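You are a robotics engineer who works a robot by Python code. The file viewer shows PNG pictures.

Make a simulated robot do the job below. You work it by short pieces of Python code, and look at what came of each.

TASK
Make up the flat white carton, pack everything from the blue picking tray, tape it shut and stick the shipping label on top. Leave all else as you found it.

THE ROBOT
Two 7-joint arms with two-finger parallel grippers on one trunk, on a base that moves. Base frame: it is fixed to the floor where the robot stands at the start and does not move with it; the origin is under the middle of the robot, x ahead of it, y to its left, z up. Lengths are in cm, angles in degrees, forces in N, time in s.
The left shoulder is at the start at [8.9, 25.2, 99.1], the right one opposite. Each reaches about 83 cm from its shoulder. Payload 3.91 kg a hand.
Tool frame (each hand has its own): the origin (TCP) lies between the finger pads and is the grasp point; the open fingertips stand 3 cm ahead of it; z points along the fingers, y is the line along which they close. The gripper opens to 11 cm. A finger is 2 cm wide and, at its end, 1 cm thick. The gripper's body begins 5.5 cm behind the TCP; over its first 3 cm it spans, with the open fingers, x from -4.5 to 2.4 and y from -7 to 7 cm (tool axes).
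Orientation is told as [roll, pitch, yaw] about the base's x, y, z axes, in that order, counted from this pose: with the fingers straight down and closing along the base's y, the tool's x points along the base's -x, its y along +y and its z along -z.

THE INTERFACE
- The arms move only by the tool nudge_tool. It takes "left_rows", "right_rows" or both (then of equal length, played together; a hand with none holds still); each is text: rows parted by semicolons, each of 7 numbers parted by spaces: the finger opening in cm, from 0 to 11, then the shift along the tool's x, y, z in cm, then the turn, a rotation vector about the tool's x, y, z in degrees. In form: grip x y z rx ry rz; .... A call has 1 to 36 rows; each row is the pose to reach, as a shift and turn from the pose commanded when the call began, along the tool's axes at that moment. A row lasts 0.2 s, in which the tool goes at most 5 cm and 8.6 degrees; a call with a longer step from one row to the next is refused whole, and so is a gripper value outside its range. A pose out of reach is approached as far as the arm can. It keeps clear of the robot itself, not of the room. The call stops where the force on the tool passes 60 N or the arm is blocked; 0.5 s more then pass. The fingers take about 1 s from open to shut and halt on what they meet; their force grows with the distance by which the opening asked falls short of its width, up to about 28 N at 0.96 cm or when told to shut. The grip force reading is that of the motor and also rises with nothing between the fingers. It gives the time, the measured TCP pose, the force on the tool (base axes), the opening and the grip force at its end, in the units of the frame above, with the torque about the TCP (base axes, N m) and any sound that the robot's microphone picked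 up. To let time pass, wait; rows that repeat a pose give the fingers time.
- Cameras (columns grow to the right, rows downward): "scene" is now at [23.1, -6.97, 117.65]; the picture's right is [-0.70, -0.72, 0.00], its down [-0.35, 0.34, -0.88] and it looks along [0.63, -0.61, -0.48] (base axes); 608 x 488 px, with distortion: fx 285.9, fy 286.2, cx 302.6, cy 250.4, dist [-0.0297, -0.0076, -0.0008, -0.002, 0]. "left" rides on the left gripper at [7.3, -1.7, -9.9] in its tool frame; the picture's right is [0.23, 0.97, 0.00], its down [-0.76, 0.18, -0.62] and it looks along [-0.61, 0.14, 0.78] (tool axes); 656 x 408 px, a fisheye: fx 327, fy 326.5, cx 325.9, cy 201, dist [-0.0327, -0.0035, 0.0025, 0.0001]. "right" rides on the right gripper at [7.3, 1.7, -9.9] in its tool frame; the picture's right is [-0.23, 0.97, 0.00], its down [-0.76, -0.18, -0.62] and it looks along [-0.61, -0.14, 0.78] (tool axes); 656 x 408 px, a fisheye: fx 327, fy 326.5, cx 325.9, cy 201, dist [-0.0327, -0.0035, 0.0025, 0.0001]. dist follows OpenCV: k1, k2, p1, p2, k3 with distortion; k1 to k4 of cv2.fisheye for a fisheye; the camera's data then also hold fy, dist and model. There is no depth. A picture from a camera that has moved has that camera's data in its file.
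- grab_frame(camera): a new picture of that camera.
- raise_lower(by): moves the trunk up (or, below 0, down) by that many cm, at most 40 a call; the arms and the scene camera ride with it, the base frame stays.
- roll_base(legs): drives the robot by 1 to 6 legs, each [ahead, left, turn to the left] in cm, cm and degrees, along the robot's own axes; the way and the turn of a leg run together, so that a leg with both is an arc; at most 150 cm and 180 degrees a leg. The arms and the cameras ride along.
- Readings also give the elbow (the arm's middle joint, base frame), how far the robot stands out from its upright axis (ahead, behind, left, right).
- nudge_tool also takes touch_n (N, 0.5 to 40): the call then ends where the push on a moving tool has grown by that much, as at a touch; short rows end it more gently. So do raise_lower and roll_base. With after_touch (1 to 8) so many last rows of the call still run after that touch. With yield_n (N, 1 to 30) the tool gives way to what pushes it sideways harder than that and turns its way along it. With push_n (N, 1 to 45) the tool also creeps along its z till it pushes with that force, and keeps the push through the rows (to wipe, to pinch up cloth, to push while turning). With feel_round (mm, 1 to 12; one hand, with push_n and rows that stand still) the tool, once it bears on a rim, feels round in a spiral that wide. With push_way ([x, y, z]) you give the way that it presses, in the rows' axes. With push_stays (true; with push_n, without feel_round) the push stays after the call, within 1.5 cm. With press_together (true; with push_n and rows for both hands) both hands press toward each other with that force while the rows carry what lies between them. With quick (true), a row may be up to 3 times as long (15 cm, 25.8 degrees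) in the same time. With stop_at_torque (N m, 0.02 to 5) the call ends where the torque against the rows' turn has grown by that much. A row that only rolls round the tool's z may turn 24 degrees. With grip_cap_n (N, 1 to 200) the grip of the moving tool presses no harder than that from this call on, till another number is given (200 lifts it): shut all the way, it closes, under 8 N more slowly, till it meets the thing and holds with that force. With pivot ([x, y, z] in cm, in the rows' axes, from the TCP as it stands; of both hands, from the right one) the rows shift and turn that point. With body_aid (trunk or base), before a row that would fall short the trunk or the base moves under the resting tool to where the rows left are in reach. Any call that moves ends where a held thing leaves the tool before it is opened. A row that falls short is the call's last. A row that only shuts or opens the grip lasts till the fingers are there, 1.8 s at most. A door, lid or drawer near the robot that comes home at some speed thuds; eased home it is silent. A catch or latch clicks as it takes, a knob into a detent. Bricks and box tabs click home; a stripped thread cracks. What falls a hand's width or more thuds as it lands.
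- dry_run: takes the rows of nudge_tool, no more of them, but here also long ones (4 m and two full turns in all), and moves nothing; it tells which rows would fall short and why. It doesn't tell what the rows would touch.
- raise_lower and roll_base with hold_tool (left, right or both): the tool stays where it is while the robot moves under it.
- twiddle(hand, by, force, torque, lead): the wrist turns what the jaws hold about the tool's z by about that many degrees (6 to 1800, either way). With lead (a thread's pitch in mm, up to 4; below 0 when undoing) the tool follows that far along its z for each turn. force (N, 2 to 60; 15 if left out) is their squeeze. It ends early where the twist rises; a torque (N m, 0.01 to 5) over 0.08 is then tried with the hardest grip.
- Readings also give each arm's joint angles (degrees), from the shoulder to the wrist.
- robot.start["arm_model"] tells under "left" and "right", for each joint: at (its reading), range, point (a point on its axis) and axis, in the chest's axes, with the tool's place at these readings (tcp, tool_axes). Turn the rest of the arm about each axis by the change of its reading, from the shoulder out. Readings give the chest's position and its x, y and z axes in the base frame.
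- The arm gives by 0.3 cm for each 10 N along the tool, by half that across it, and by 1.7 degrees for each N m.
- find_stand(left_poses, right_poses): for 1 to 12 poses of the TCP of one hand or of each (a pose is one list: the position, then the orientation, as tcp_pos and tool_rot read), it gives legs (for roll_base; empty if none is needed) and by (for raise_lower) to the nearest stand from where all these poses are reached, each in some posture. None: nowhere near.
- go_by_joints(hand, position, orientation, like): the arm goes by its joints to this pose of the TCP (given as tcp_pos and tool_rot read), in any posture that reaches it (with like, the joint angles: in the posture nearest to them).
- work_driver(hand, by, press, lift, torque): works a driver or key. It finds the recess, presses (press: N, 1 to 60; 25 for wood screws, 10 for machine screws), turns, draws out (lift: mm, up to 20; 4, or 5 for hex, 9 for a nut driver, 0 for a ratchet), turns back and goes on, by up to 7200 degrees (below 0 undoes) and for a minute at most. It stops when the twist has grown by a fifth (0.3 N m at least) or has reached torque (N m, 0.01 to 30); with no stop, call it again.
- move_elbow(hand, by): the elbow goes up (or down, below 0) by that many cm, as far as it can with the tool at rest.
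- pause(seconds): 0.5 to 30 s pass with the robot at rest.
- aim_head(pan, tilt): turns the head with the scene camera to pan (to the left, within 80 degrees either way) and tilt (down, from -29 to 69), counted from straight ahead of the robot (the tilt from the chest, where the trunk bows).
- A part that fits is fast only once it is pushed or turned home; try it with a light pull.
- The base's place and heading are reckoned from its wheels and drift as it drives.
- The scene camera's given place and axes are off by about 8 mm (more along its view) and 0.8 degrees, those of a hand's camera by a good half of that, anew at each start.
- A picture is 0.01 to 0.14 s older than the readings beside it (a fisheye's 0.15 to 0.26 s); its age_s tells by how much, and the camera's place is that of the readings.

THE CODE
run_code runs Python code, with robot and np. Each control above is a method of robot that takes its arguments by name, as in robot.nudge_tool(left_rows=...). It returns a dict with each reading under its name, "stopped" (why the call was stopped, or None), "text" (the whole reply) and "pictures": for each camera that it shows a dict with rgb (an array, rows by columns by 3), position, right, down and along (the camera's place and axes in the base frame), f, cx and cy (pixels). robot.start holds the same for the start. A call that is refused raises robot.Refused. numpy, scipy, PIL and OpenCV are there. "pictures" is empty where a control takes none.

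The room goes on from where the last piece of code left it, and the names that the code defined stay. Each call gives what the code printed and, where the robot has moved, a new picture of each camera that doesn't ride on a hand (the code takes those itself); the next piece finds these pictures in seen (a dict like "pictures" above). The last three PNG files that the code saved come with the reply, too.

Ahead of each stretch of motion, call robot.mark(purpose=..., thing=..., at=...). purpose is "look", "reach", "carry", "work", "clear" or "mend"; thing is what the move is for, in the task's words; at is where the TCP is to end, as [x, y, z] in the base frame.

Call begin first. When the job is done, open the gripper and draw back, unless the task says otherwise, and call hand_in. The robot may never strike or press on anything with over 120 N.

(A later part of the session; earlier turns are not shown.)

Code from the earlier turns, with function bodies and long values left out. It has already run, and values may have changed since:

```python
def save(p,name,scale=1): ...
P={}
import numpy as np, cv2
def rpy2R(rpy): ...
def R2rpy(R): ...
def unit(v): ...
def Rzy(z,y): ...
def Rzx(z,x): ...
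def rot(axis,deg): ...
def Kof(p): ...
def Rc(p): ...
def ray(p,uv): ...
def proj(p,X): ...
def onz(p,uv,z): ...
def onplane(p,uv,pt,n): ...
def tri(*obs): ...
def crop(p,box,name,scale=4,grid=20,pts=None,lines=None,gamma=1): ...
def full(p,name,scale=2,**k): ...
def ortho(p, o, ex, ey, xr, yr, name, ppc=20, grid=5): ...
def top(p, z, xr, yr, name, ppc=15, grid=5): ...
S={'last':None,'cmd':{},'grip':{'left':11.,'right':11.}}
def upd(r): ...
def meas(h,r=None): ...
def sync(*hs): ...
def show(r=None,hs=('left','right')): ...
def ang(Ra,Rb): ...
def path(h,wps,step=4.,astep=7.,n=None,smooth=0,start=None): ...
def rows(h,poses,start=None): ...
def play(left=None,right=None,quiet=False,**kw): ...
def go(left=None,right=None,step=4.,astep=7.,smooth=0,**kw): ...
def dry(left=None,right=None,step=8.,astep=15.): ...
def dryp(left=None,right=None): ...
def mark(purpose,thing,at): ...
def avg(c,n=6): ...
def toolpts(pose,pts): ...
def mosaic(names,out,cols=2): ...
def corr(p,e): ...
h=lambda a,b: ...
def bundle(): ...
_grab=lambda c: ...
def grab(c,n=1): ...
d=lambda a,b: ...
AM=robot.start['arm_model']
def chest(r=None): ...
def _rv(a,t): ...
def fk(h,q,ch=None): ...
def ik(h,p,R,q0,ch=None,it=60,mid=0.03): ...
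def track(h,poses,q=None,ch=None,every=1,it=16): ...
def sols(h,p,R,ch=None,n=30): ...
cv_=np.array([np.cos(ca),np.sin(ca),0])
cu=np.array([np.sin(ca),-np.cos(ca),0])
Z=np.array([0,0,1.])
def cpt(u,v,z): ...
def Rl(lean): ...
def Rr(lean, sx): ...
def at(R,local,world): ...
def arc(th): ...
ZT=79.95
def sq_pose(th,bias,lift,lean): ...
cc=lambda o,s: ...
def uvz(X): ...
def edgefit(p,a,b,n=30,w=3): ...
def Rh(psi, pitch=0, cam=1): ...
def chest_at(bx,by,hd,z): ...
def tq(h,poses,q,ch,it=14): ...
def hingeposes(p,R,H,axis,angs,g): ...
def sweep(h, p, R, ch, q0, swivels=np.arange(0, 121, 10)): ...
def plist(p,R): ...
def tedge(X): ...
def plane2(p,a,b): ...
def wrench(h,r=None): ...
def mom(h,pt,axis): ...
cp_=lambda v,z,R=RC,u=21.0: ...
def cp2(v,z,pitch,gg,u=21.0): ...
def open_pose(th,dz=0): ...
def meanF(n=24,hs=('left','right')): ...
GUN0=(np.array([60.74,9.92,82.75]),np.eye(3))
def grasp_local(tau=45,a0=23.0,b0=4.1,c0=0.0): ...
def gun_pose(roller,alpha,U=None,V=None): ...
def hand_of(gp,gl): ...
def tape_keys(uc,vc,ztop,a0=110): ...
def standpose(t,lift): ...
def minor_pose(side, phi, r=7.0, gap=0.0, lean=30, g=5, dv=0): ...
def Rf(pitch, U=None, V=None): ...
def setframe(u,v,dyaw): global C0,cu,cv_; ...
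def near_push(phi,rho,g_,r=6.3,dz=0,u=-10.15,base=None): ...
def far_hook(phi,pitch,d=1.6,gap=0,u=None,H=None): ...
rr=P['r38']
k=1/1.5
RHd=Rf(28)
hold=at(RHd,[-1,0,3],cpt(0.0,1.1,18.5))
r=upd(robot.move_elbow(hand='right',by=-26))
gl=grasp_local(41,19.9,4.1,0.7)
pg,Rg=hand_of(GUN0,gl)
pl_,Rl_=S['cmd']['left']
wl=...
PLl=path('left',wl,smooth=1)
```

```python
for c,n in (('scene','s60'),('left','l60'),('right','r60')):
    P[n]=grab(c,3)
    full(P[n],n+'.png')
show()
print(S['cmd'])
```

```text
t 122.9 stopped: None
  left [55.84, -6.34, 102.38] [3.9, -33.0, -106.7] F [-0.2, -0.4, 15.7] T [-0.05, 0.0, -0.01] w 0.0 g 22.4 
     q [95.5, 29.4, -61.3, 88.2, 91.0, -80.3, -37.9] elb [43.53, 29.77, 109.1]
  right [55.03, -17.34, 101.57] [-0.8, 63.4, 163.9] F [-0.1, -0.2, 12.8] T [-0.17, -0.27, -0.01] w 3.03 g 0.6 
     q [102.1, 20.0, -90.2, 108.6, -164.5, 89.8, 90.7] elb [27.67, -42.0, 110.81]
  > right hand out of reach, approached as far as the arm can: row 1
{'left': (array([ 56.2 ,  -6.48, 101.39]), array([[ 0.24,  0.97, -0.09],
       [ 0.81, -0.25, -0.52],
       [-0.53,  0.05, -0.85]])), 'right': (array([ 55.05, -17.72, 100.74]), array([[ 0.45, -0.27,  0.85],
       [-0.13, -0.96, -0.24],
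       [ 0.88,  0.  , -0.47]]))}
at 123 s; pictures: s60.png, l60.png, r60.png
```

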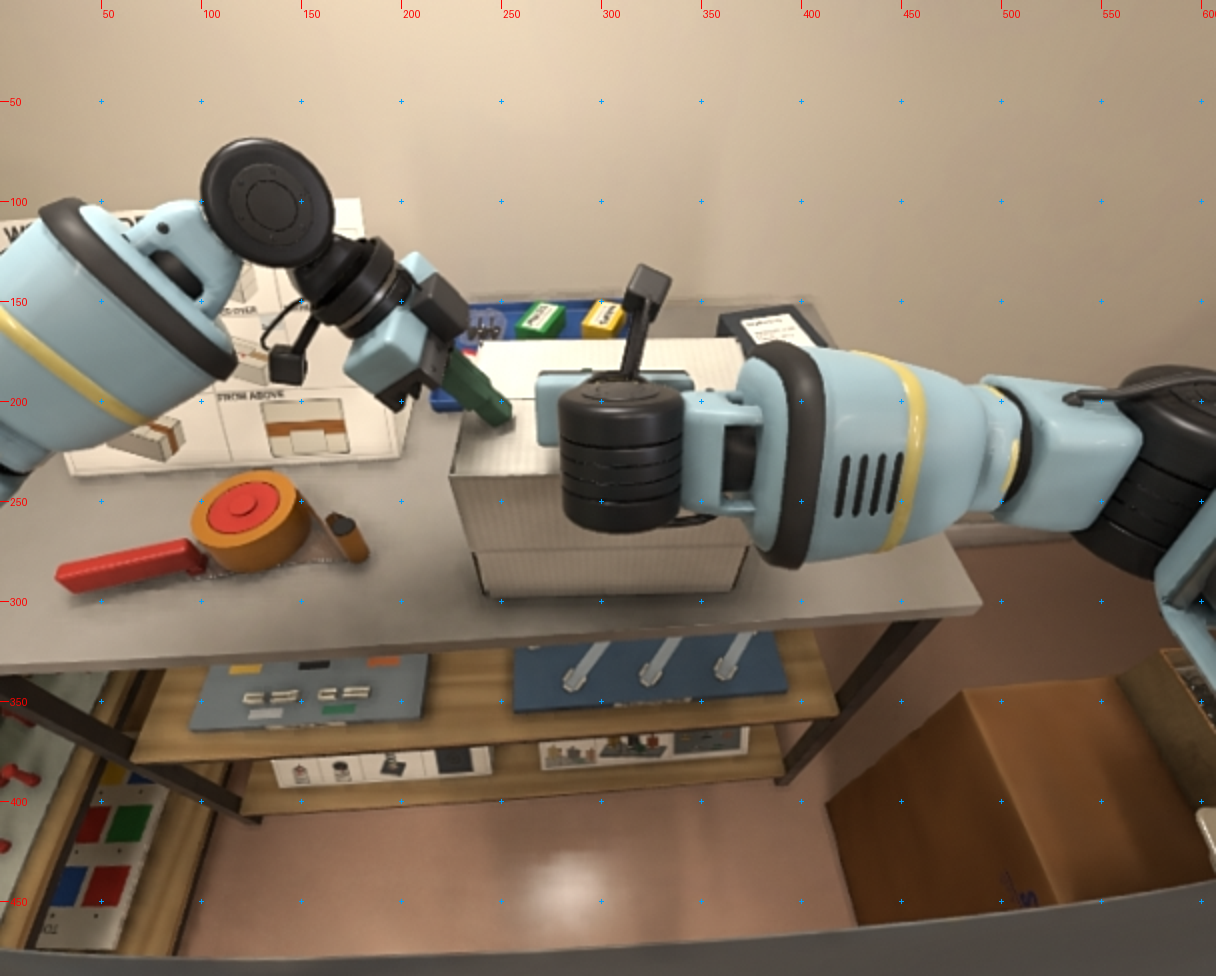

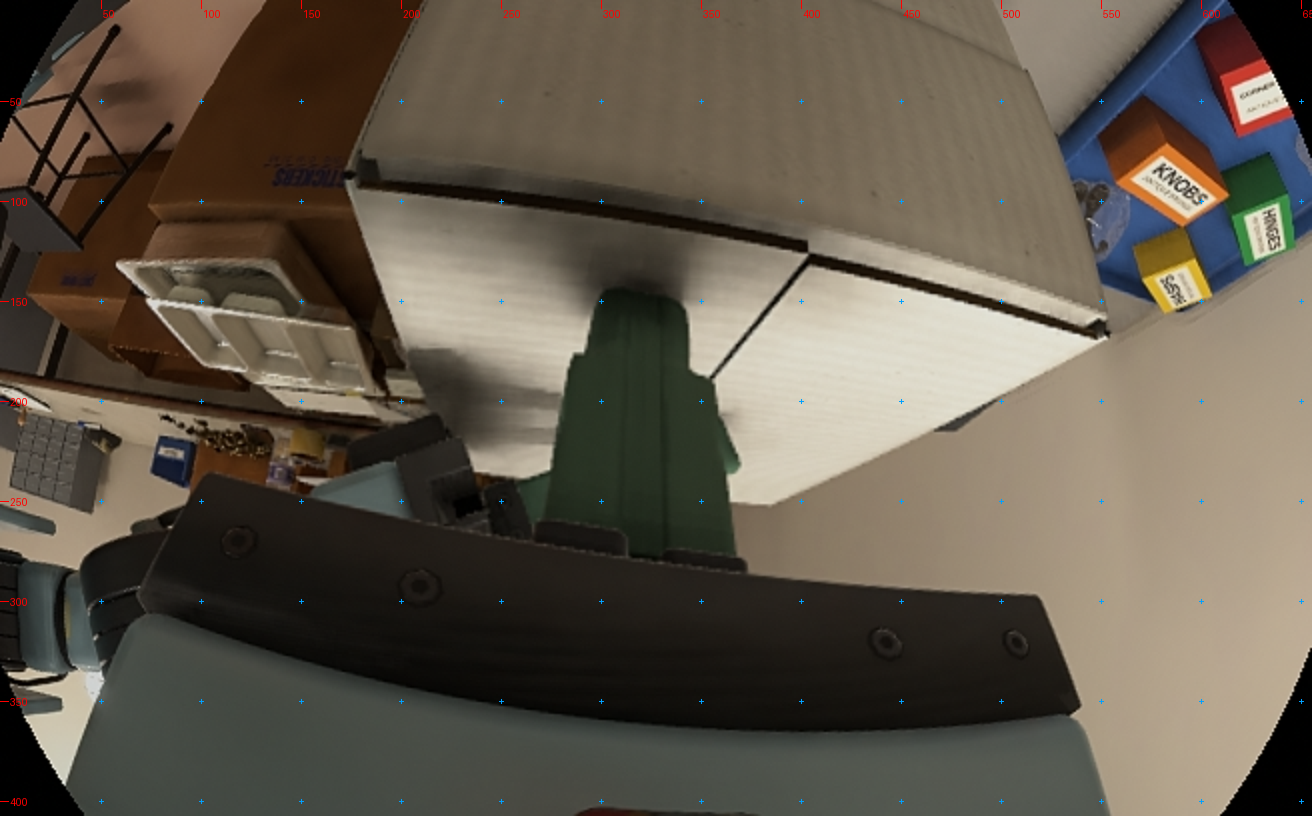

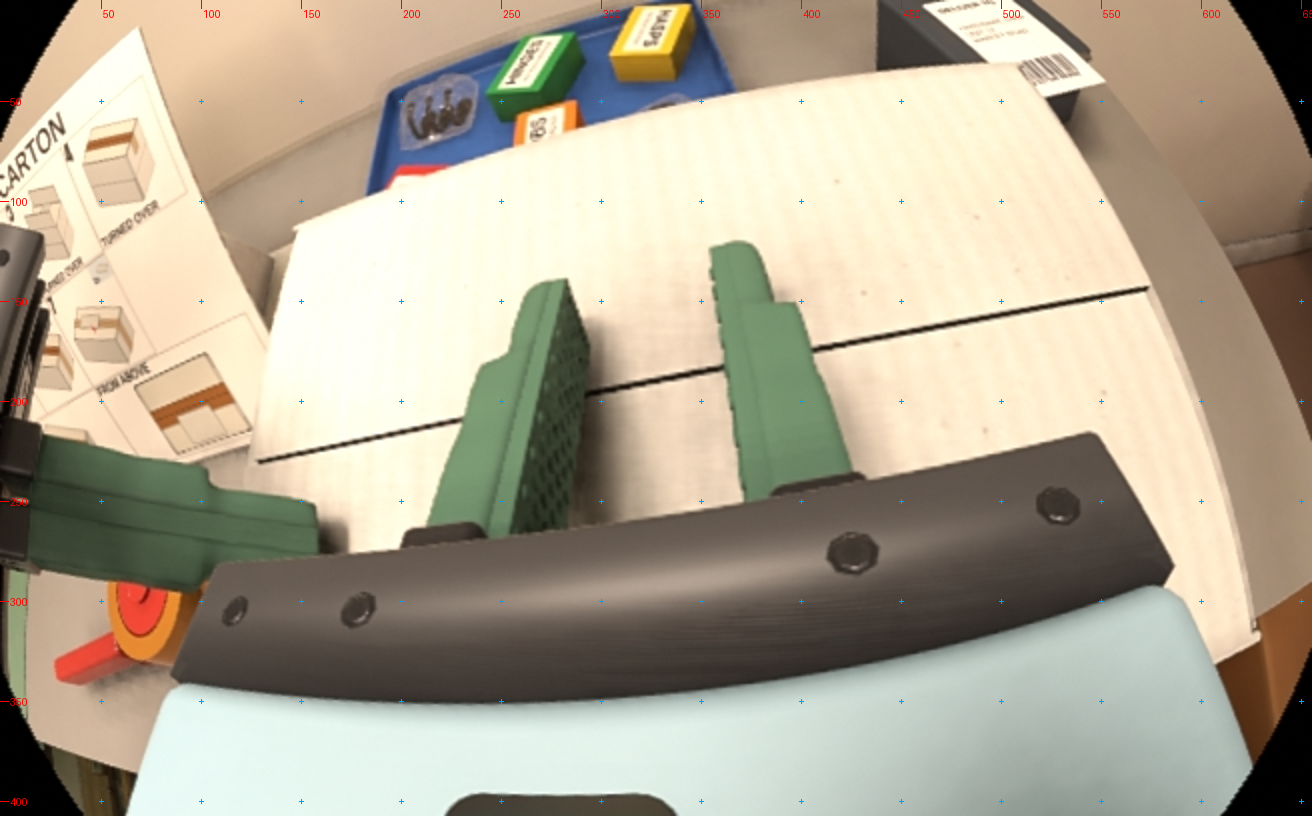

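```python
ch=chest(); qR=np.array(S['last']['right_joint angles']); qL=np.array(S['last']['left_joint angles'])
print(np.array(AM['right']['range']).T); print(np.array(AM['left']['range']).T)
for yaw in (15,25,35):
    R=rot(Z,yaw)@Rf(29); p=at(R,[-1,0,3],cpt(-2,0,19.3))
    print('yaw',yaw,'wrist',uvz(p-19*R[:,2]))
    for s,q,c in sweep('right',p,R,ch,qR,np.arange(80,-1,-15)):
        pts=fk('right',q,ch)[2]; print('  ',s,q.round(0),'elb',uvz(pts[3]).round(0),'%.1e'%c)
print('now elb',uvz(fk('right',qR,ch)[2][3]),'wr',uvz(fk('right',qR,ch)[2][5]),'sh',uvz(fk('right',qR,ch)[2][1]),'shL',uvz(fk('left',qL,ch)[2][1]))
```

```text
[[ -66.  -23. -147.    2. -164. -115. -172.]
 [ 170.  147.  147.  144.  164.  115.  172.]]
[[ -66.  -23. -147.    2. -164. -115. -172.]
 [ 170.  147.  147.  144.  164.  115.  172.]]
yaw 15 wrist [  2.85 -18.12  30.84]
   80 [  99.   25.  -85.  112. -162.   77.   78.] elb [ 33. -22.  29.] 3.4e-14
   65 [  86.   22.  -71.  112. -167.   80.   65.] elb [ 32. -24.  23.] 3.7e-14
   50 [  74.   17.  -58.  112. -173.   83.   52.] elb [ 30. -27.  18.] 3.2e-14
   35 [  65.   10.  -46.  112. -179.   84.   40.] elb [ 26. -29.  14.] 2.5e-14
   20 [  57.    1.  -37.  112. -185.   83.   27.] elb [ 21. -33.  11.] 1.3e-14
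   5 [  50.   -9.  -28.  112. -191.   81.   14.] elb [ 16. -36.   9.] 5.1e-15
yaw 25 wrist [  5.93 -17.    30.84]
   80 [  98.   30.  -83.  113. -158.   65.   70.] elb [ 36. -23.  29.] 2.1e-20
   65 [  85.   27.  -68.  113. -161.   70.   57.] elb [ 35. -25.  23.] 3.1e-14
   50 [  73.   21.  -55.  113. -164.   74.   44.] elb [ 32. -27.  18.] 2.6e-14
   35 [  63.   13.  -43.  113. -168.   77.   31.] elb [ 28. -30.  13.] 1.9e-14
   20 [  56.    4.  -33.  113. -173.   79.   18.] elb [ 23. -33.  10.] 9.3e-15
   5 [  50.   -7.  -24.  113. -178.   80.    4.] elb [ 17. -36.   9.] 3.8e-15
yaw 35 wrist [  8.76 -15.36  30.84]
   80 [  97.   34.  -82.  112. -151.   53.   59.] elb [ 38. -24.  29.] 2.0e-15
   65 [  84.   31.  -66.  112. -152.   59.   45.] elb [ 37. -26.  23.] 2.8e-14
   50 [  72.   24.  -51.  112. -153.   65.   33.] elb [ 34. -28.  18.] 2.6e-14
   35 [  63.   16.  -39.  112. -156.   71.   20.] elb [ 30. -30.  14.] 1.5e-14
   20 [  56.    6.  -29.  112. -160.   76.    7.] elb [ 24. -33.  11.] 7.5e-15
   5 [  51.   -5.  -20.  112. -165.   79.   -5.] elb [ 18. -35.   9.] 3.6e-15
now elb [ 30.59 -21.13  30.86] wr [ -0.13 -18.26  30.03] sh [ 22.85 -53.03  37.08] shL [-27.54 -54.31  37.08]
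at 123 s; pictures: none, as the robot has not moved
```

```python
def spheres(h,q,ch=None):
    tp,tR,pts,axs=fk(h,q,ch); el,wr,sh=pts[3],pts[5],pts[1]; d=unit(el-wr); out=[]
    for s,r in ((0,5.2),(4,4.8),(9,7),(13,6.8),(18,6),(24,5.2)): out.append(('fore%d'%s,wr+s*d,r))
    for s in (-2.5,2.5): out.append(('wrist',wr+s*axs[5],4.8))
    out.append(('elbow',el,6.8))
    for t in (.25,.5,.75): out.append(('upper',el+(sh-el)*t,6))
    out.append(('neck',tp-14*tR[:,2],4))
    for y in (-4.6,-2,2,4.6):
        for x in (-2.3,.2):
            for z in (-7.7,-10): out.append(('body',tp+tR@[x,y,z],2.6))
    out.append(('cam',tp+tR@[8,-1.7 if h=='left' else 1.7,-11],2.9))
    return out
def gunsph(gp):
    o=[]
    for c in (-1.5,1.5): o.append(('roller',gp[0]+gp[1]@[0,0,c],1.4))
    for t in np.radians(np.arange(0,360,30)):
        for c in (-1.8,1.8): o.append(('roll',gp[0]+gp[1]@[5.1+4.2*np.cos(t),10.1+4.2*np.sin(t),c],1.3))
    for a in (18,22,26,29): o.append(('handle',gp[0]+gp[1]@[4.1,a,0],1.7))
    return o
def clear(A,B):
    best=(1e9,)
    for n,p,r in A:
        for m,q,s in B:
            d=np.linalg.norm(p-q)-r-s
            if d<best[0]: best=(round(d,1),n,m)
    return best
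keys=[(cpt(17,0,15),95),(cpt(14.6,0,15),95),(cpt(14.6,0,19.4),95),(cpt(13.4,0,20.6),95),(cpt(9,0,20.6),95),(cpt(5,0,20.6),92)]
q=np.array([76,54,-57,52,115,-76,88.]); QL=[]
for r_,a_ in keys:
    gp=gun_pose(r_,a_); hp=hand_of(gp,gl); 
    q,ep,er=ik('left',*hp,q,ch,it=80); QL.append((q.copy(),gp)); print(uvz(r_),a_,q.round(0),'%.1f %.1f'%(ep,er),'elb',uvz(fk('left',q,ch)[2][3]).round(0))
print('now',[clear(spheres('left',q)+gunsph(gp),spheres('right',qR)) for q,gp in QL])
for yaw,sw,u in ((15,72,-2),(25,52,-2),(32,42,-2),(32,42,-4),(40,35,-4)):
    R=rot(Z,yaw)@Rf(29); p=at(R,[-1,0,3],cpt(u,0,19.3))
    qq=sweep('right',p,R,ch,qR,[80,60,sw])[-1][1]
    print(yaw,sw,u,qq.round(0),[clear(spheres('left',q)+gunsph(gp),spheres('right',qq)) for q,gp in QL])
```

```text
[17.  0. 15.] 95 [127. -22. -87.  29.  53. -81.  67.] 13.8 11.0 elb [-13. -25.  44.]
[14.6  0.  15. ] 95 [126. -22. -87.  39.  53. -83.  70.] 13.7 11.3 elb [-13. -25.  44.]
[14.6  0.  19.4] 95 [132. -22. -87.  36.  58. -84.  67.] 15.2 12.7 elb [-13. -26.  47.]
[13.4  0.  20.6] 95 [134. -22. -86.  37.  59. -84.  66.] 12.7 10.6 elb [-13. -26.  48.]
[ 9.  -0.  20.6] 95 [133. -22. -86.  50.  58. -87.  69.] 1.5 1.3 elb [-13. -26.  47.]
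[ 5.   0.  20.6] 92 [133. -11. -86.  67.  60. -87.  75.] 0.0 0.0 elb [-19. -24.  48.]
now [(np.float64(3.9), 'fore18', 'wrist'), (np.float64(3.1), 'fore18', 'wrist'), (np.float64(7.0), 'fore18', 'wrist'), (np.float64(7.9), 'fore18', 'wrist'), (np.float64(3.3), 'cam', 'fore13'), (np.float64(2.6), 'cam', 'fore9')]
15 72 -2 [  92.   24.  -77.  112. -164.   79.   71.] [(np.float64(3.9), 'fore13', 'wrist'), (np.float64(2.4), 'fore13', 'wrist'), (np.float64(6.7), 'fore13', 'wrist'), (np.float64(7.2), 'roller', 'body'), (np.float64(4.2), 'cam', 'fore9'), (np.float64(2.7), 'roll', 'body')]
25 52 -2 [  74.   22.  -56.  113. -164.   73.   45.] [(np.float64(3.2), 'cam', 'cam'), (np.float64(3.5), 'fore9', 'wrist'), (np.float64(6.7), 'roller', 'body'), (np.float64(5.4), 'roller', 'body'), (np.float64(2.8), 'roller', 'body'), (np.float64(1.1), 'roll', 'body')]
32 42 -2 [  67.   19.  -46.  113. -158.   70.   29.] [(np.float64(2.3), 'cam', 'cam'), (np.float64(2.3), 'cam', 'wrist'), (np.float64(5.5), 'roller', 'body'), (np.float64(4.2), 'roller', 'body'), (np.float64(1.6), 'roller', 'body'), (np.float64(-0.0), 'roll', 'body')]
32 42 -4 [  68.   17.  -48.  111. -160.   71.   31.] [(np.float64(3.9), 'cam', 'cam'), (np.float64(3.2), 'cam', 'wrist'), (np.float64(6.2), 'cam', 'wrist'), (np.float64(5.8), 'roller', 'body'), (np.float64(2.5), 'roller', 'body'), (np.float64(1.0), 'roll', 'body')]
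40 35 -4 [  64.   15.  -40.  110. -152.   68.   16.] [(np.float64(3.0), 'cam', 'cam'), (np.float64(1.3), 'cam', 'wrist'), (np.float64(5.2), 'cam', 'wrist'), (np.float64(4.6), 'roller', 'body'), (np.float64(1.2), 'roller', 'body'), (np.float64(0.0), 'roll', 'body')]
at 123 s; pictures: none, as the robot has not moved
```

```python
print(gl, GUN0)
for a_ in (95,90,85,80):
    hp=hand_of(gun_pose(cpt(14.6,0,15),a_),gl); wr=hp[0]-19*hp[1][:,2]
    print(a_,'tcp',uvz(hp[0]),'wr',uvz(wr),'dist',np.linalg.norm(wr-fk('left',qL,ch)[2][1]))
    sols('left',*hp,n=16)
pts=fk('left',qL,ch)[2]; print(np.linalg.norm(pts[3]-pts[1]),np.linalg.norm(pts[5]-pts[3]),np.linalg.norm(fk('left',qL,ch)[0]-pts[5]))
print(S['last']['text'])
```

```text
(array([ 4.1, 19.9,  0.7]), array([[ 0.  , -1.  , -0.  ],
       [-0.75,  0.  , -0.66],
       [ 0.66,  0.  , -0.75]])) (array([60.74,  9.92, 82.75]), array([[1., 0., 0.],
       [0., 1., 0.],
       [0., 0., 1.]]))
95 tcp [20.42 -0.7  34.47] wr [ 21.51 -15.04  46.88] dist 63.59142627419412
90 tcp [18.7 -0.7 34.9] wr [ 18.7  -15.04  47.37] dist 61.53240100840072
85 tcp [16.95 -0.7  35.18] wr [ 15.86 -15.04  47.6 ] dist 59.471437935263396
[ 133.  -22.  -97.   55. -114.   75.  -96.] elb [ 35.   1. 127.] margin 1.0
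[122. -22. -80.  55.  47. -84.  78.] elb [ 36.   1. 122.] margin 1.0
80 tcp [15.18 -0.7  35.31] wr [ 13.02 -15.04  47.59] dist 57.424856381827894
[ 133.  -16.  -96.   64. -116.   73.  -90.] elb [ 37.   4. 127.] margin 7.0
[119. -17. -77.  64.  44. -84.  82.] elb [ 38.   4. 121.] margin 6.0
33.40876268143108 30.870230563845723 19.00347129045696
clock: 122.9
left_tcp_pos: [55.84, -6.34, 102.38]
left_tool_rot: [3.9, -33.0, -106.7]
left_force: [-0.2, -0.4, 15.7]
left_wrist_torque: [-0.05, 0.0, -0.01]
left_width: 0.0
left_grip_force: 22.4
left_joint angles: [95.5, 29.4, -61.3, 88.2, 91.0, -80.3, -37.9]
left_elbow: [43.53, 29.77, 109.1]
right_tcp_pos: [55.03, -17.34, 101.57]
right_tool_rot: [-0.8, 63.4, 163.9]
right_force: [-0.1, -0.2, 12.8]
right_wrist_torque: [-0.17, -0.27, -0.01]
right_width: 3.03
right_grip_force: 0.6
right_joint angles: [102.1, 20.0, -90.2, 108.6, -164.5, 89.8, 90.7]
right_elbow: [27.67, -42.0, 110.81]
right hand out of reach, approached as far as the arm can: row 1
trunk travel left (down, up): [-43.1, 8.3]
robot x, y, heading: [0.0, 0.19, -14.0]
stands out: [61.2, 28.0, 47.2, 39.2]
chest position: [3.23, -0.91, 117.82]
chest axes: [[0.8914, -0.2238, -0.394], [0.2435, 0.9699, 0.0], [0.3822, -0.0959, 0.9191]]
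head pan, tilt: [-3.0, 50.1]
at 123 s; pictures: none, as the robot has not moved
```

```python
import time
def chest_rel(du,dv,dh,dz=0):
    cp,cR=chest(); b=np.array([*S['last']['robot x, y, heading'][:2],0.]); Rz=rot(Z,dh)
    return b+du*cu+dv*cv_+Rz@(cp-b)+dz*Z, Rz@cR
def bestq(h,p,R,ch,q0,sw=(100,85,70,55,40,25,10)):
    rg=np.array(AM[h]['range'],float); best=(-999,None,None)
    for s,q,c in sweep(h,p,R,ch,q0,sw):
        if c>1e-5: continue
        m=np.minimum(q-rg[:,0],rg[:,1]-q); m[3]-=15
        if m.min()>best[0]: best=(m.min(),s,q)
    return best
pA=hand_of(gun_pose(cpt(16,0,15),93),gl); pB=hand_of(gun_pose(cpt(14.6,0,20),93),gl); pE=hand_of(gun_pose(cpt(-14.6,0,15),20),gl)
RH2=rot(Z,22)@Rf(29); pH2=at(RH2,[-1,0,3],cpt(-3,0,19.3))
t0=time.time()
for du,dv,dh in ((0,10,0),(6,10,0),(0,10,-12),(0,8,-20),(5,10,-10),(0,14,-15),(-4,10,-25),(5,14,-12),(10,14,0)):
    c_=chest_rel(du,dv,dh); o=[]
    for hh,ps,q0 in (('left',(pg,Rg),[76,54,-57,52,115,-76,88]),('left',pA,[119,-10,-77,64,44,-84,82]),('left',pB,[119,-10,-77,64,44,-84,82]),('left',pE,[90,40,-60,90,100,-80,80]),('right',(pH2,RH2),qR)):
        b=bestq(hh,*ps,c_,np.array(q0,float),(90,70,50,30)); o.append('%.0f@%s'%(b[0],b[1]))
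    print(du,dv,dh,o,'%.0fs'%(time.time()-t0))
```

```text
0 10 0 ['46@90', '-8@90', '-6@90', '-68@90', '-1@90'] 1s
6 10 0 ['41@90', '4@90', '6@90', '9@70', '4@90'] 1s
0 10 -12 ['42@90', '7@90', '5@90', '-5@90', '4@90'] 1s
0 8 -20 ['38@90', '5@90', '3@90', '-5@90', '7@90'] 2s
5 10 -10 ['-19@70', '6@90', '4@90', '2@90', '5@90'] 2s
0 14 -15 ['34@90', '1@90', '-2@90', '-12@90', '3@90'] 3s
-4 10 -25 ['16@90', '3@90', '-0@90', '-14@90', '7@90'] 3s
5 14 -12 ['41@90', '-0@90', '-3@90', '-4@70', '4@90'] 4s
10 14 0 ['36@90', '5@90', '2@90', '8@90', '5@90'] 4s
at 123 s; pictures: none, as the robot has not moved
```

```python
pM=hand_of(gun_pose(cpt(0,0,20.6),80),gl); pD=hand_of(gun_pose(cpt(-13.4,0,20.6),45),gl); pF=hand_of(gun_pose(cpt(-15,0,15),58),gl)
for du,dv,dh,dz in ((10,8,-5,0),(12,10,0,0),(12,10,-8,0),(12,10,0,6)):
    c_=chest_rel(du,dv,dh,dz); print('=====',du,dv,dh,dz)
    for nm,hh,ps,q0 in (('grasp','left',(pg,Rg),[76,54,-57,52,115,-76,88]),('A','left',pA,[119,-10,-77,64,44,-84,82]),('B','left',pB,[119,-10,-77,64,44,-84,82]),('M','left',pM,[119,-10,-77,64,44,-84,82]),('D','left',pD,[119,20,-77,90,90,-84,82]),('E','left',pE,[90,40,-60,90,100,-80,80]),('F','left',pF,[90,40,-60,90,100,-80,80]),('R','right',(pH2,RH2),qR)):
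        print(nm,*['%d:%s%s'%(s,q.round(0).astype(int).tolist(),'' if c<1e-5 else '!') for s,q,c in sweep(hh,*ps,c_,np.array(q0,float),(105,85,65,45))])
```

```text
===== 10 8 -5 0
grasp 105:[69, 75, -69, 54, 137, -76, 71] 85:[48, 69, -30, 54, 118, -83, 76] 65:[42, 61, -7, 54, 100, -92, 79] 45:[42, 52, 11, 54, 82, -101, 80]
A 105:[132, -5, -91, 90, 60, -96, 95] 85:[118, -7, -78, 90, 45, -108, 86] 65:[105, -11, -65, 90, 26, -116, 73] 45:[93, -18, -53, 90, 5, -120, 57]
B 105:[136, -3, -87, 89, 64, -98, 91] 85:[123, -5, -73, 89, 48, -110, 83] 65:[110, -11, -60, 89, 29, -119, 70] 45:[99, -19, -49, 89, 7, -124, 54]
M 105:[145, 35, -94, 121, 70, -82, 97] 85:[125, 33, -72, 121, 62, -98, 90] 65:[108, 25, -53, 121, 50, -113, 80] 45:[96, 13, -37, 121, 34, -125, 64]
D 105:[37, 111, -8, 126, 104, -21, 60] 85:[48, 94, -9, 126, 92, -39, 65] 65:[43, 77, 6, 126, 84, -57, 64] 45:[50, 60, 10, 126, 78, -75, 61]
E 105:[76, 99, -70, 114, 190, -20, -33] 85:[157, 105, -138, 114, 139, -25, 12] 65:[183, 118, -151, 114, 112, -39, 31] 45:[197, 132, -150, 114, 98, -56, 37]
F 105:[21, 109, 7, 131, 75, -31, 80] 85:[-37, 94, 74, 131, 74, -49, 72] 65:[-124, 107, 170, 131, 70, -67, 66] 45:[-126, 125, 182, 131, 65, -84, 58]
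R 105:[119, 2, -106, 109, -153, 74, 101] 85:[104, 4, -93, 109, -160, 80, 85] 65:[88, 3, -79, 109, -169, 85, 69] 45:[73, -1, -67, 109, -179, 86, 52]
===== 12 10 0 0
grasp 105:[81, 69, -80, 47, 137, -79, 68] 85:[63, 65, -45, 47, 118, -85, 73] 65:[54, 59, -19, 47, 100, -93, 76] 45:[52, 51, 1, 47, 82, -101, 76]
A 105:[132, -7, -90, 93, 61, -96, 96] 85:[118, -9, -77, 93, 45, -108, 86] 65:[105, -14, -66, 93, 27, -117, 73] 45:[92, -20, -55, 93, 6, -121, 57]
B 105:[136, -5, -86, 92, 64, -98, 91] 85:[123, -8, -73, 92, 49, -111, 83] 65:[110, -13, -60, 92, 30, -120, 70] 45:[98, -21, -50, 92, 8, -125, 54]
M 105:[145, 34, -92, 122, 71, -80, 96] 85:[125, 31, -71, 122, 62, -97, 89] 65:[108, 23, -53, 122, 51, -112, 79] 45:[96, 11, -38, 122, 36, -124, 64]
D 105:[26, 111, 2, 124, 112, -21, 51] 85:[-4, 94, 43, 124, 96, -39, 60] 65:[56, 76, -8, 124, 87, -57, 60] 45:[55, 59, 4, 124, 80, -75, 58]
E 105:[50, 96, -44, 111, 188, -23, -31] 85:[173, 102, -154, 111, 142, -27, 9] 65:[192, 116, -160, 111, 115, -41, 28] 45:[202, 131, -157, 111, 100, -57, 34]
F 105:[12, 110, 17, 129, 79, -29, 75] 85:[-49, 97, 87, 129, 77, -48, 68] 65:[-116, 109, 162, 129, 73, -66, 63] 45:[-122, 126, 178, 129, 67, -83, 56]
R 105:[120, 2, -106, 113, -153, 81, 105] 85:[104, 5, -93, 113, -161, 87, 89] 65:[88, 4, -80, 113, -171, 92, 72] 45:[72, 0, -67, 113, -182, 93, 55]
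===== 12 10 -8 0
grasp 105:[43, 79, -42, 54, 136, -78, 68] 85:[28, 71, -10, 54, 117, -85, 74] 65:[28, 62, 9, 54, 99, -94, 77] 45:[33, 54, 23, 54, 82, -104, 77]
A 105:[133, 1, -91, 100, 62, -100, 101] 85:[118, -1, -77, 100, 47, -113, 91] 65:[104, -5, -64, 100, 28, -123, 77] 45:[91, -13, -53, 100, 5, -128, 58]
B 105:[137, 3, -87, 99, 66, -102, 96] 85:[122, 1, -73, 99, 51, -116, 88] 65:[109, -5, -60, 99, 31, -126, 74] 45:[97, -14, -48, 99, 7, -131, 55]
M 105:[150, 43, -96, 129, 73, -83, 99] 85:[126, 41, -71, 129, 65, -100, 93] 65:[108, 32, -50, 129, 55, -116, 83] 45:[95, 19, -34, 129, 39, -130, 68]
D 105:[60, 116, -32, 129, 118, -20, 45] 85:[96, 103, -57, 129, 100, -38, 57] 65:[177, 104, -126, 129, 91, -57, 59] 45:[211, 117, -148, 129, 84, -75, 58]
E 105:[94, 108, -89, 115, 186, -25, -31] 85:[140, 112, -121, 115, 143, -30, 7] 65:[168, 123, -134, 115, 118, -43, 26] 45:[187, 134, -137, 115, 103, -59, 34]
F 105:[51, 112, -23, 135, 81, -28, 73] 85:[97, 98, -59, 135, 79, -47, 67] 65:[198, 105, -149, 135, 76, -65, 62] 45:[218, 121, -159, 135, 71, -84, 57]
R 105:[119, -5, -105, 106, -152, 75, 101] 85:[104, -3, -94, 106, -160, 81, 86] 65:[89, -3, -82, 106, -170, 86, 70] 45:[74, -7, -70, 106, -180, 87, 53]
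===== 12 10 0 6
grasp 105:[74, 59, -76, 32, 137, -80, 60] 85:[65, 57, -49, 32, 117, -85, 63] 65:[60, 52, -25, 32, 98, -90, 65] 45:[58, 47, -4, 32, 79, -96, 65]
A 105:[127, -8, -95, 95, 56, -94, 101] 85:[113, -8, -83, 95, 41, -106, 90] 65:[99, -11, -71, 95, 24, -114, 77] 45:[86, -17, -61, 95, 3, -117, 60]
B 105:[132, -5, -91, 96, 60, -96, 97] 85:[117, -7, -78, 96, 45, -108, 87] 65:[104, -11, -66, 96, 27, -117, 74] 45:[91, -18, -55, 96, 6, -122, 57]
M 105:[139, 34, -97, 127, 62, -79, 102] 85:[119, 33, -75, 127, 54, -94, 92] 65:[101, 25, -56, 127, 44, -108, 80] 45:[87, 14, -42, 127, 30, -120, 64]
D 105:[21, 106, -1, 126, 95, -16, 60] 85:[62, 88, -31, 126, 86, -35, 60] 65:[38, 71, 3, 126, 81, -53, 58] 45:[42, 54, 9, 126, 75, -71, 53]
E 105:[-240, 91, 240, 108, 12, 23, 139] 85:[-177, 106, 190, 108, -35, 27, 178] 65:[-169, 121, 195, 108, -63, 40, 198] 45:[-161, 136, 201, 108, -79, 56, 205]
F 105:[0, 106, 19, 131, 61, -27, 85] 85:[-93, 97, 121, 131, 66, -44, 70] 65:[-133, 112, 170, 131, 65, -61, 60] 45:[-136, 130, 182, 131, 61, -78, 51]
R 105:[114, 1, -112, 109, -160, 79, 109] 85:[99, 5, -99, 109, -168, 84, 92] 65:[83, 6, -85, 109, -178, 86, 75] 45:[68, 3, -72, 109, -187, 85, 59]
at 123 s; pictures: none, as the robot has not moved
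```

```python
def lowR(yaw,u,c_):
    R=rot(Z,yaw)@Rf(28); p=at(R,[-1,0,3],cpt(u,0,19.3)); out=None
    for s,q,c in sweep('right',p,R,c_,qR,np.arange(105,29,-7.5)):
        if c<1e-5 and q[4]>-161 and q[1]>-15: out=(s,q)
    return out
keys=[(cpt(17,0,15),90),(cpt(14.6,0,15),90),(cpt(14.6,0,19.4),92),(cpt(13.4,0,20.6),92),(cpt(9,0,20.6),92),(cpt(6,0,20.6),92)]
for du,dv,dh in ((9,4,-5),(11,6,0),(11,6,-7),(14,6,0),(14,4,-5),(8,6,-12),(16,8,0)):
    c_=chest_rel(du,dv,dh); print('=====',du,dv,dh)
    g_=sweep('left',pg,Rg,c_,np.array([76,54,-57,52,115,-76,88.]),[80])[0]; print(' grasp',g_[1].round(0),'%.0e'%g_[2])
    QL=[]; q=np.array([119,-10,-77,64,44,-84,82.])
    for r_,a_ in keys:
        gp=gun_pose(r_,a_); s,q,c=sweep('left',*hand_of(gp,gl),c_,q,[92])[0]; QL.append((q,gp))
    print(' A',QL[0][0].round(0),QL[1][0].round(0),QL[2][0].round(0))
    for yaw,u in ((12,-3),(22,-3),(30,-4)):
        s,qq=lowR(yaw,u,c_)
        print('  ',yaw,u,s,qq.round(0),[('%.1f %s/%s'%clear(spheres('left',q,c_)+gunsph(gp),spheres('right',qq,c_))) for q,gp in QL])
```

```text
===== 9 4 -5
 grasp [ 63.  63. -40.  44. 114. -85.  76.] 6e-18
 A [123.  -6. -83.  82.  50. -97.  87.] [123.  -2. -83.  87.  50. -97.  87.] [ 127.   -5.  -80.   82.   53. -100.   82.]
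   12 -3 90.0 [ 108.    1.  -96.  100. -159.   83.   92.] ['-2.7 cam/fore24', '-3.2 cam/fore18', '0.3 cam/fore18', '1.2 cam/fore18', '0.9 cam/fore13', '0.9 cam/fore13']
   22 -3 90.0 [ 108.    6.  -96.  103. -159.   72.   86.] ['-3.6 cam/fore18', '-3.4 cam/fore18', '-0.1 cam/fore18', '1.0 cam/fore13', '0.7 cam/fore13', '0.8 cam/fore9']
   30 -4 82.5 [ 102.    9.  -90.  103. -160.   65.   74.] ['-2.3 cam/fore18', '-3.0 cam/fore13', '0.9 cam/fore13', '1.8 cam/fore13', '1.5 cam/fore9', '1.6 cam/fore9']
===== 11 6 0
 grasp [ 74.  57. -51.  35. 115. -88.  71.] 1e-22
 A [123.  -9. -82.  85.  50. -97.  87.] [123.  -4. -82.  90.  51. -97.  88.] [ 127.   -7.  -79.   85.   53. -100.   82.]
   12 -3 90.0 [ 108.    2.  -96.  104. -159.   90.   95.] ['-4.4 cam/fore24', '-4.4 cam/fore18', '-0.4 cam/fore18', '0.5 cam/fore18', '0.4 cam/fore13', '0.3 cam/fore13']
   22 -3 90.0 [ 108.    8.  -96.  108. -160.   79.   90.] ['-4.8 cam/fore18', '-4.6 cam/fore18', '-0.8 cam/fore18', '0.6 cam/fore18', '0.2 cam/fore13', '0.4 cam/fore9']
   30 -4 90.0 [ 108.   10.  -96.  109. -159.   70.   85.] ['-5.0 cam/fore18', '-4.8 cam/fore13', '-0.7 cam/fore13', '0.2 cam/fore13', '0.3 cam/fore9', '0.4 cam/fore9']
===== 11 6 -7
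 grasp [ 52.  66. -28.  45. 114. -87.  74.] 1e-18
 A [ 123.   -0.  -83.   92.   51. -101.   91.] [ 123.    4.  -83.   97.   52. -102.   92.] [ 127.    1.  -80.   92.   54. -104.   86.]
   12 -3 90.0 [ 108.   -5.  -96.   98. -159.   84.   93.] ['-3.2 cam/fore24', '-3.6 cam/fore18', '0.1 cam/fore18', '1.0 cam/fore18', '0.8 cam/fore13', '0.7 cam/fore13']
   22 -3 90.0 [ 108.    0.  -96.  102. -159.   74.   87.] ['-4.0 cam/fore18', '-3.8 cam/fore18', '-0.3 cam/fore18', '0.9 cam/fore13', '0.6 cam/fore13', '0.7 cam/fore9']
   30 -4 82.5 [ 102.    3.  -91.  102. -160.   67.   76.] ['-2.7 cam/fore18', '-3.3 cam/fore13', '0.7 cam/fore13', '1.6 cam/fore13', '1.4 cam/fore9', '1.5 cam/fore9']
===== 14 6 0
 grasp [ 84.  49. -54.  11. 109. -95.  59.] 2e-04
 A [123.  -3. -82.  91.  51. -98.  88.] [123.   1. -83.  96.  52. -98.  88.] [ 127.   -2.  -79.   91.   54. -100.   83.]
   12 -3 90.0 [ 108.   -3.  -96.   99. -158.   89.   95.] ['-4.3 cam/fore24', '-4.4 cam/fore18', '-0.4 cam/fore18', '0.5 cam/fore18', '0.4 cam/fore13', '0.4 cam/fore13']
   22 -3 90.0 [ 108.    3.  -96.  103. -159.   79.   90.] ['-4.8 cam/fore18', '-4.6 cam/fore18', '-0.8 cam/fore18', '0.6 cam/fore18', '0.2 cam/fore13', '0.4 cam/fore9']
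   30 -4 90.0 [ 108.    5.  -96.  104. -159.   70.   85.] ['-5.0 cam/fore18', '-4.8 cam/fore13', '-0.7 cam/fore13', '0.2 cam/fore13', '0.3 cam/fore9', '0.4 cam/fore9']
===== 14 4 -5
 grasp [ 81.  54. -55.  11. 114. -94.  58.] 3e-04
 A [123.   3. -83.  92.  51. -98.  88.] [123.   7. -83.  97.  52. -98.  88.] [ 127.    4.  -80.   92.   54. -101.   83.]
   12 -3 90.0 [ 108.   -8.  -96.   91. -158.   82.   92.] ['-2.4 cam/fore24', '-3.0 cam/fore18', '0.4 cam/fore18', '1.3 cam/fore18', '1.0 cam/fore13', '0.9 cam/fore13']
   22 -3 90.0 [ 108.   -3.  -96.   95. -158.   72.   86.] ['-3.6 cam/fore18', '-3.4 cam/fore18', '-0.1 cam/fore18', '1.0 cam/fore13', '0.7 cam/fore13', '0.8 cam/fore9']
   30 -4 82.5 [ 102.    0.  -90.   95. -160.   66.   75.] ['-2.5 cam/fore18', '-3.2 cam/fore13', '0.8 cam/fore13', '1.7 cam/fore13', '1.4 cam/fore9', '1.5 cam/fore9']
===== 8 6 -12
 grasp [ 21.  68.   2.  60. 113. -84.  80.] 7e-15
 A [ 123.    0.  -83.   91.   51. -103.   93.] [ 123.    4.  -83.   96.   52. -104.   94.] [ 127.    2.  -80.   90.   54. -107.   88.]
   12 -3 90.0 [ 108.   -5.  -96.   99. -159.   81.   91.] ['-2.0 cam/fore24', '-2.7 cam/fore18', '0.6 cam/fore18', '1.5 cam/fore18', '1.1 cam/fore13', '1.1 cam/fore13']
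   22 -3 90.0 [ 108.    0.  -96.  102. -159.   70.   85.] ['-3.1 cam/fore18', '-2.9 cam/fore13', '0.2 cam/fore18', '1.2 cam/fore13', '0.9 cam/fore13', '0.9 cam/fore9']
   30 -4 75.0 [  96.    3.  -86.  102. -161.   65.   67.] ['-0.7 cam/fore13', '-1.6 cam/fore13', '2.3 cam/fore13', '3.2 cam/fore13', '2.4 cam/fore9', '1.6 roller/body']
===== 16 8 0
 grasp [ 82.  51. -50.  11. 107. -96.  57.] 3e-04
 A [ 123.    0.  -82.   99.   52. -100.   91.] [ 123.    4.  -82.  103.   53. -100.   91.] [ 127.    2.  -78.   98.   56. -103.   86.]
   12 -3 90.0 [ 108.   -7.  -97.   98. -158.   92.   97.] ['-4.5 cam/fore24', '-4.6 cam/fore18', '-0.5 cam/fore18', '0.4 cam/fore18', '0.3 cam/fore13', '0.2 cam/fore13']
   22 -3 90.0 [ 108.   -1.  -96.  103. -159.   82.   91.] ['-4.9 cam/fore18', '-4.9 cam/fore18', '-0.9 cam/fore18', '0.5 cam/fore18', '0.1 cam/fore13', '0.3 cam/fore9']
   30 -4 90.0 [ 108.    1.  -96.  103. -159.   74.   87.] ['-5.0 cam/fore18', '-4.9 cam/fore13', '-0.8 cam/fore13', '0.1 cam/fore13', '0.3 cam/fore9', '0.4 cam/fore9']
at 123 s; pictures: none, as the robot has not moved
```

```python
def lowR(yaw,u,c_,pit=28):
    R=rot(Z,yaw)@Rf(pit); p=at(R,[-1,0,3],cpt(u,0,19.3)); out=None
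    for s,q,c in sweep('right',p,R,c_,qR,np.arange(100,14,-5)):
        if c<1e-5 and q[4]>-162 and q[1]>-18: out=(s,q)
    return out
keys=[(cpt(16.5,0,15),90),(cpt(14.6,0,15),90),(cpt(14.6,0,19.4),90),(cpt(13.4,0,20.6),90),(cpt(9,0,20.6),90),(cpt(6,0,20.6),90)]
for du,dv,dh in ((0,0,-14),(0,0,-22),(3,0,-16),(0,3,-16),(-3,2,-24),(0,-2,-28),(3,-2,-22)):
    c_=chest_rel(du,dv,dh); print('=====',du,dv,dh)
    g_=sweep('left',pg,Rg,c_,np.array([46,54,-27,52,115,-76,88.]),[70])[0]; print(' grasp',g_[1].round(0),'%.0e'%g_[2])
    QL=[]; q=np.array([119,-10,-77,64,44,-84,82.])
    for r_,a_ in keys:
        gp=gun_pose(r_,a_); s,q,c=sweep('left',*hand_of(gp,gl),c_,q,[85])[0]; QL.append((q,gp))
    print(' A',QL[0][0].round(0),QL[1][0].round(0),QL[2][0].round(0))
    for yaw,u in ((12,-3),(22,-3),(30,-4)):
        s,qq=lowR(yaw,u,c_)
        print('  ',yaw,u,s,qq.round(0),[('%.1f %s/%s'%clear(spheres('left',q,c_)+gunsph(gp),spheres('right',qq,c_))) for q,gp in QL])
```

```text
===== 0 0 -14
 grasp [ 29.  63.  -1.  66. 104. -81.  92.] 1e-23
 A [120. -12. -79.  62.  42. -95.  80.] [119.  -8. -79.  68.  43. -97.  81.] [124.  -9. -76.  64.  45. -98.  77.]
   12 -3 80 [ 100.    5.  -88.   97. -162.   71.   76.] ['0.5 fore18/wrist', '0.3 fore18/wrist', '3.5 fore18/wrist', '4.4 fore18/wrist', '4.4 cam/fore13', '3.6 cam/fore9']
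   22 -3 65 [  89.    8.  -75.   98. -161.   64.   56.] ['0.9 fore18/wrist', '0.9 fore13/wrist', '4.3 fore18/wrist', '5.3 fore13/wrist', '3.7 roller/body', '2.5 roll/body']
   30 -4 35 [  70.   -1.  -52.   97. -162.   65.   23.] ['2.0 fore13/wrist', '1.9 fore13/wrist', '5.5 fore13/wrist', '6.1 roller/body', '2.8 roller/body', '1.6 roller/body']
===== 0 0 -22
 grasp [  4.  60.  27.  71. 103. -83.  91.] 2e-19
 A [ 119.   -0.  -80.   74.   43. -101.   84.] [ 119.    4.  -80.   79.   43. -103.   85.] [ 123.    2.  -77.   75.   46. -104.   82.]
   12 -3 75 [  98.   -5.  -85.   88. -162.   66.   69.] ['0.6 fore18/wrist', '0.6 fore18/wrist', '3.7 fore18/wrist', '4.6 fore18/wrist', '5.2 fore13/wrist', '4.0 roll/body']
   22 -3 55 [  84.   -3.  -70.   90. -161.   61.   44.] ['1.1 fore18/wrist', '1.1 fore13/wrist', '4.6 fore13/wrist', '5.6 fore13/wrist', '3.7 roller/body', '2.5 roll/body']
   30 -4 25 [  67.  -13.  -49.   88. -162.   63.   11.] ['2.2 fore13/wrist', '2.2 fore13/wrist', '5.7 fore13/wrist', '6.1 roller/body', '2.8 roller/body', '1.6 roller/body']
===== 3 0 -16
 grasp [ 26.  64.   5.  60. 104. -84.  87.] 1e-14
 A [119.  -3. -79.  74.  43. -99.  83.] [ 119.    1.  -79.   79.   44. -100.   83.] [ 123.   -1.  -77.   75.   46. -102.   80.]
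   12 -3 80 [ 101.   -2.  -88.   91. -162.   70.   76.] ['0.4 fore18/wrist', '0.3 fore18/wrist', '3.5 fore18/wrist', '4.4 fore18/wrist', '4.4 cam/fore13', '3.6 cam/fore9']
   22 -3 65 [  90.    1.  -77.   92. -162.   63.   56.] ['0.7 fore18/wrist', '0.8 fore13/wrist', '4.2 fore18/wrist', '5.2 fore13/wrist', '3.7 roller/body', '2.5 roll/body']
   30 -4 40 [  75.   -5.  -58.   91. -162.   62.   28.] ['1.6 fore13/wrist', '1.6 fore13/wrist', '5.1 fore13/wrist', '6.1 roller/body', '2.8 roller/body', '1.6 roller/body']
===== 0 3 -16
 grasp [ 11.  61.  18.  75. 103. -81.  94.] 9e-25
 A [ 119.   -8.  -79.   71.   42. -101.   85.] [ 119.   -5.  -79.   77.   43. -103.   86.] [ 123.   -6.  -76.   73.   45. -104.   82.]
   12 -3 85 [ 104.    4.  -92.  101. -161.   73.   82.] ['0.6 fore18/wrist', '0.5 fore18/wrist', '3.6 fore18/wrist', '4.3 cam/fore13', '3.2 cam/fore13', '2.8 cam/fore9']
   22 -3 70 [  92.    8.  -80.  103. -161.   66.   62.] ['0.6 fore18/wrist', '0.8 fore13/wrist', '4.1 fore18/wrist', '5.2 fore13/wrist', '3.7 roller/body', '2.5 roll/body']
   30 -4 40 [  72.    1.  -57.  102. -162.   66.   29.] ['1.6 fore13/wrist', '1.6 fore13/wrist', '5.1 fore13/wrist', '6.1 roller/body', '2.8 roller/body', '1.6 roller/body']
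===== -3 2 -24
 grasp [ -8.  55.  37.  82. 102. -80.  96.] 6e-22
 A [ 119.   -3.  -80.   71.   42. -103.   86.] [ 119.    1.  -79.   77.   43. -105.   87.] [ 123.   -1.  -77.   73.   45. -106.   84.]
   12 -3 75 [  97.   -1.  -85.   95. -162.   67.   69.] ['0.8 fore18/wrist', '0.8 fore18/wrist', '3.8 fore18/wrist', '4.8 fore18/wrist', '5.4 fore13/wrist', '4.0 roll/body']
   22 -3 50 [  80.   -1.  -66.   95. -161.   63.   39.] ['1.4 fore18/wrist', '1.3 fore13/wrist', '4.8 fore13/wrist', '5.8 fore13/wrist', '3.7 roller/body', '2.5 roll/body']
   30 -4 20 [  63.  -12.  -45.   94. -161.   66.    6.] ['2.4 fore18/fore0', '2.4 fore13/fore0', '5.8 fore18/fore0', '6.1 roller/body', '2.8 roller/body', '1.6 roller/body']
===== 0 -2 -28
 grasp [ -5.  59.  38.  67. 104. -84.  89.] 1e-20
 A [ 119.    9.  -80.   78.   43. -103.   85.] [ 119.   12.  -80.   83.   44. -104.   86.] [ 123.   11.  -78.   80.   46. -105.   83.]
   12 -3 70 [  95.  -14.  -82.   76. -161.   59.   61.] ['0.7 fore18/wrist', '0.8 fore18/wrist', '3.8 fore18/wrist', '4.8 fore18/wrist', '5.4 fore13/wrist', '4.0 roll/body']
   22 -3 45 [  81.  -15.  -64.   77. -161.   56.   32.] ['1.6 fore13/wrist', '1.5 fore13/wrist', '5.0 fore13/wrist', '6.0 fore13/wrist', '3.7 roller/body', '2.5 roll/body']
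   30 -4 35 [  76.  -17.  -56.   75. -154.   54.   14.] ['2.1 fore13/wrist', '2.1 fore13/wrist', '5.6 fore13/wrist', '6.1 roller/body', '2.8 roller/body', '1.6 roller/body']
===== 3 -2 -22
 grasp [ 15.  64.  18.  57. 105. -86.  84.] 3e-25
 A [ 119.    6.  -80.   78.   44. -100.   84.] [ 119.    9.  -80.   82.   44. -101.   84.] [ 123.    8.  -78.   79.   47. -103.   81.]
   12 -3 75 [  98.  -11.  -85.   79. -161.   63.   68.] ['0.5 fore18/wrist', '0.4 fore18/wrist', '3.6 fore18/wrist', '4.5 fore18/wrist', '5.1 fore13/wrist', '4.0 roll/body']
   22 -3 55 [  86.   -9.  -71.   81. -162.   58.   44.] ['1.1 fore18/wrist', '1.0 fore13/wrist', '4.6 fore18/wrist', '5.5 fore13/wrist', '3.7 roller/body', '2.5 roll/body']
   30 -4 30 [  73.  -16.  -53.   79. -161.   58.   16.] ['2.0 fore13/wrist', '2.0 fore13/wrist', '5.6 fore13/wrist', '6.1 roller/body', '2.8 roller/body', '1.6 roller/body']
at 123 s; pictures: none, as the robot has not moved
```

```python
def holdpose(u,v,z,yaw,g,pit=28.5):
    R=rot(Z,yaw)@Rf(pit); return (at(R,[-1,0,3],cpt(u,v,z)),R,g)
ws=[holdpose(-3.3*t,1.1*(1-t**1.5),18.5+.35*np.sin(np.pi*t),27*t,3+2*t) for t in np.linspace(0,1,9)[1:]]
dryp(right=ws)
mark('work','carton bottom flaps',ws[-1][0])
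r=play(right=ws+[ws[-1]]); show(hs=('left',))
print(uvz(toolpts(meas('right'),[[-1,3,3]])[0]),uvz(toolpts(meas('right'),[[-1,-3,3]])[0]))
P['r61']=grab('right',3); full(P['r61'],'a.png')
```

```text
8 of 8 rows: every row is in reach
!! off right [0.01 0.17 0.79] 1.4013041597435794
t 125.0 stopped: None
  right [54.87, -15.09, 101.55] [0.1, 62.9, -168.5] F [0.5, 0.1, 11.6] T [0.02, -0.31, -0.01] w 5.04 g 0.2 
     q [103.4, 29.0, -91.1, 112.5, -160.0, 61.0, 76.2] elb [25.05, -46.35, 112.08]
  > right joints allow a turn about the tool's z of: [120.0, -300.0]
t 125.0 stopped: None
  left [55.85, -6.35, 102.38] [4.0, -33.1, -106.7] F [0.5, -0.1, 17.3] T [-0.1, 0.05, 0.0] w 0.0 g 22.2 
     q [95.4, 29.4, -61.3, 88.1, 91.0, -80.2, -38.0] elb [43.12, 29.71, 109.24]
  > right joints allow a turn about the tool's z of: [120.0, -300.0]
[-0.81  1.38 19.35] [-6.16 -1.35 19.34]
at 125 s; pictures: scene, a.png
```

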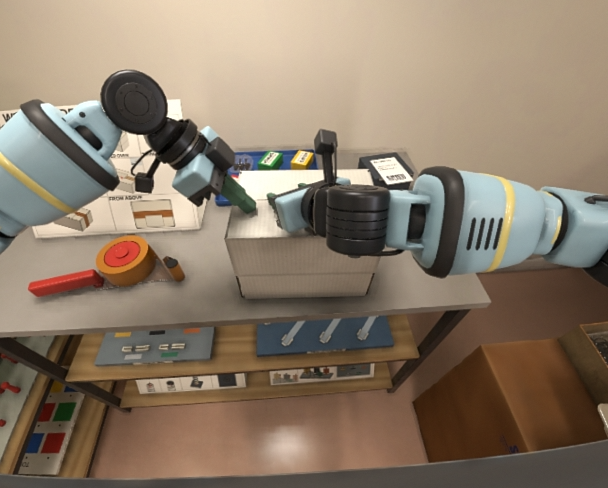

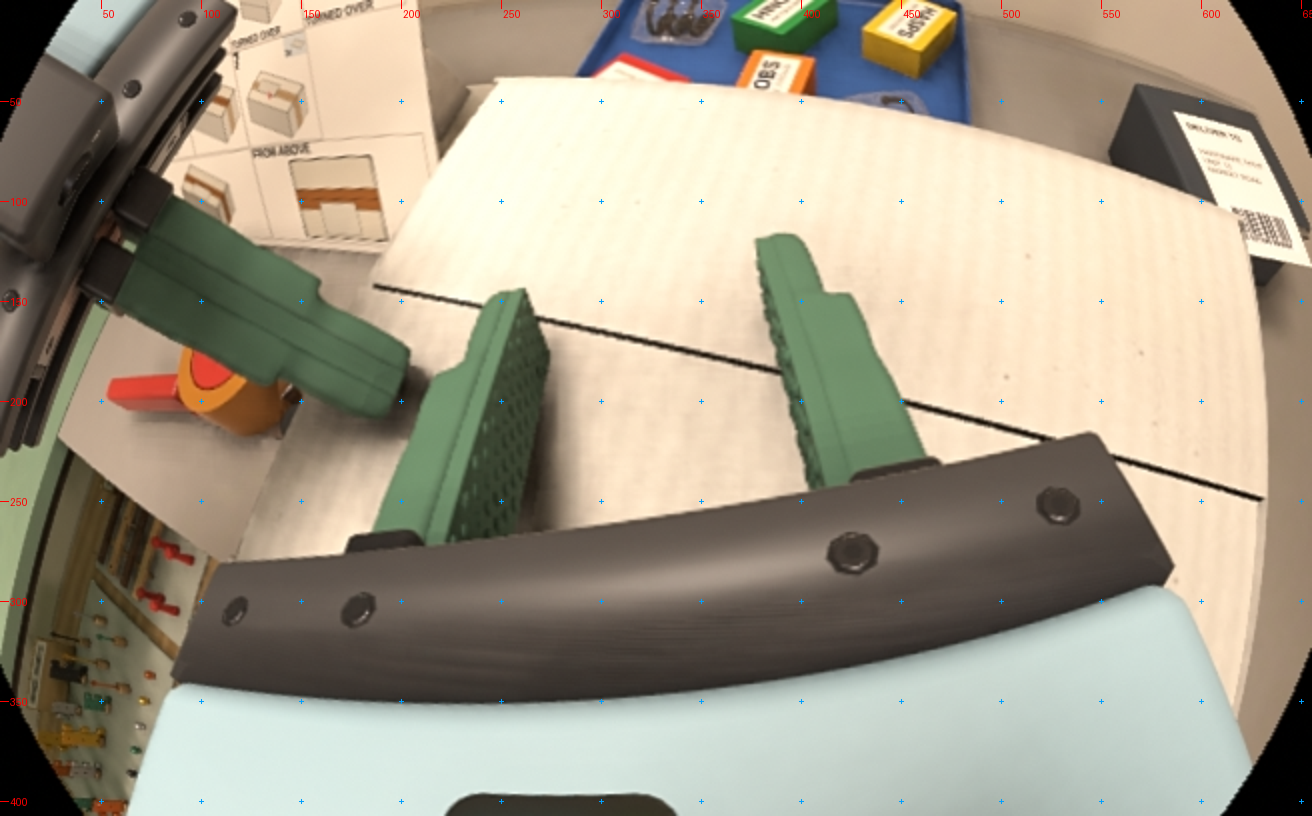

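```python
pre={h_:meas(h_) for h_ in ('left','right')}
P['r61b']=P['r61']; P['l61']=grab('left',3)
mark('reach','tape gun',pg)
r=upd(robot.roll_base(legs=[[0,0,-20]],hold_tool='both')); show(); print(r['robot x, y, heading'],r['chest position'])
P['r62']=grab('right',3); P['l62']=grab('left',3); full(P['r62'],'a.png'); full(P['l62'],'b.png')
```

```text
t 128.2 stopped: None
  left [55.93, -5.94, 102.42] [3.9, -33.4, -106.2] F [-0.6, -5.9, 17.4] T [-0.31, 0.07, 0.06] w 0.0 g 22.2 
     q [85.4, 62.2, -53.2, 110.0, 95.1, -74.1, -29.1] elb [47.66, 32.53, 110.62]
  right [55.01, -14.45, 101.56] [0.3, 62.5, -167.8] F [0.2, 0.1, 11.3] T [-0.01, -0.25, -0.04] w 5.04 g 0.1 
     q [104.6, 3.6, -92.1, 91.8, -153.1, 48.3, 66.2] elb [18.76, -41.54, 112.0]
[0.32, -0.0, -33.6] [2.85, -2.01, 117.85]
at 128 s; pictures: scene, a.png, b.png
```

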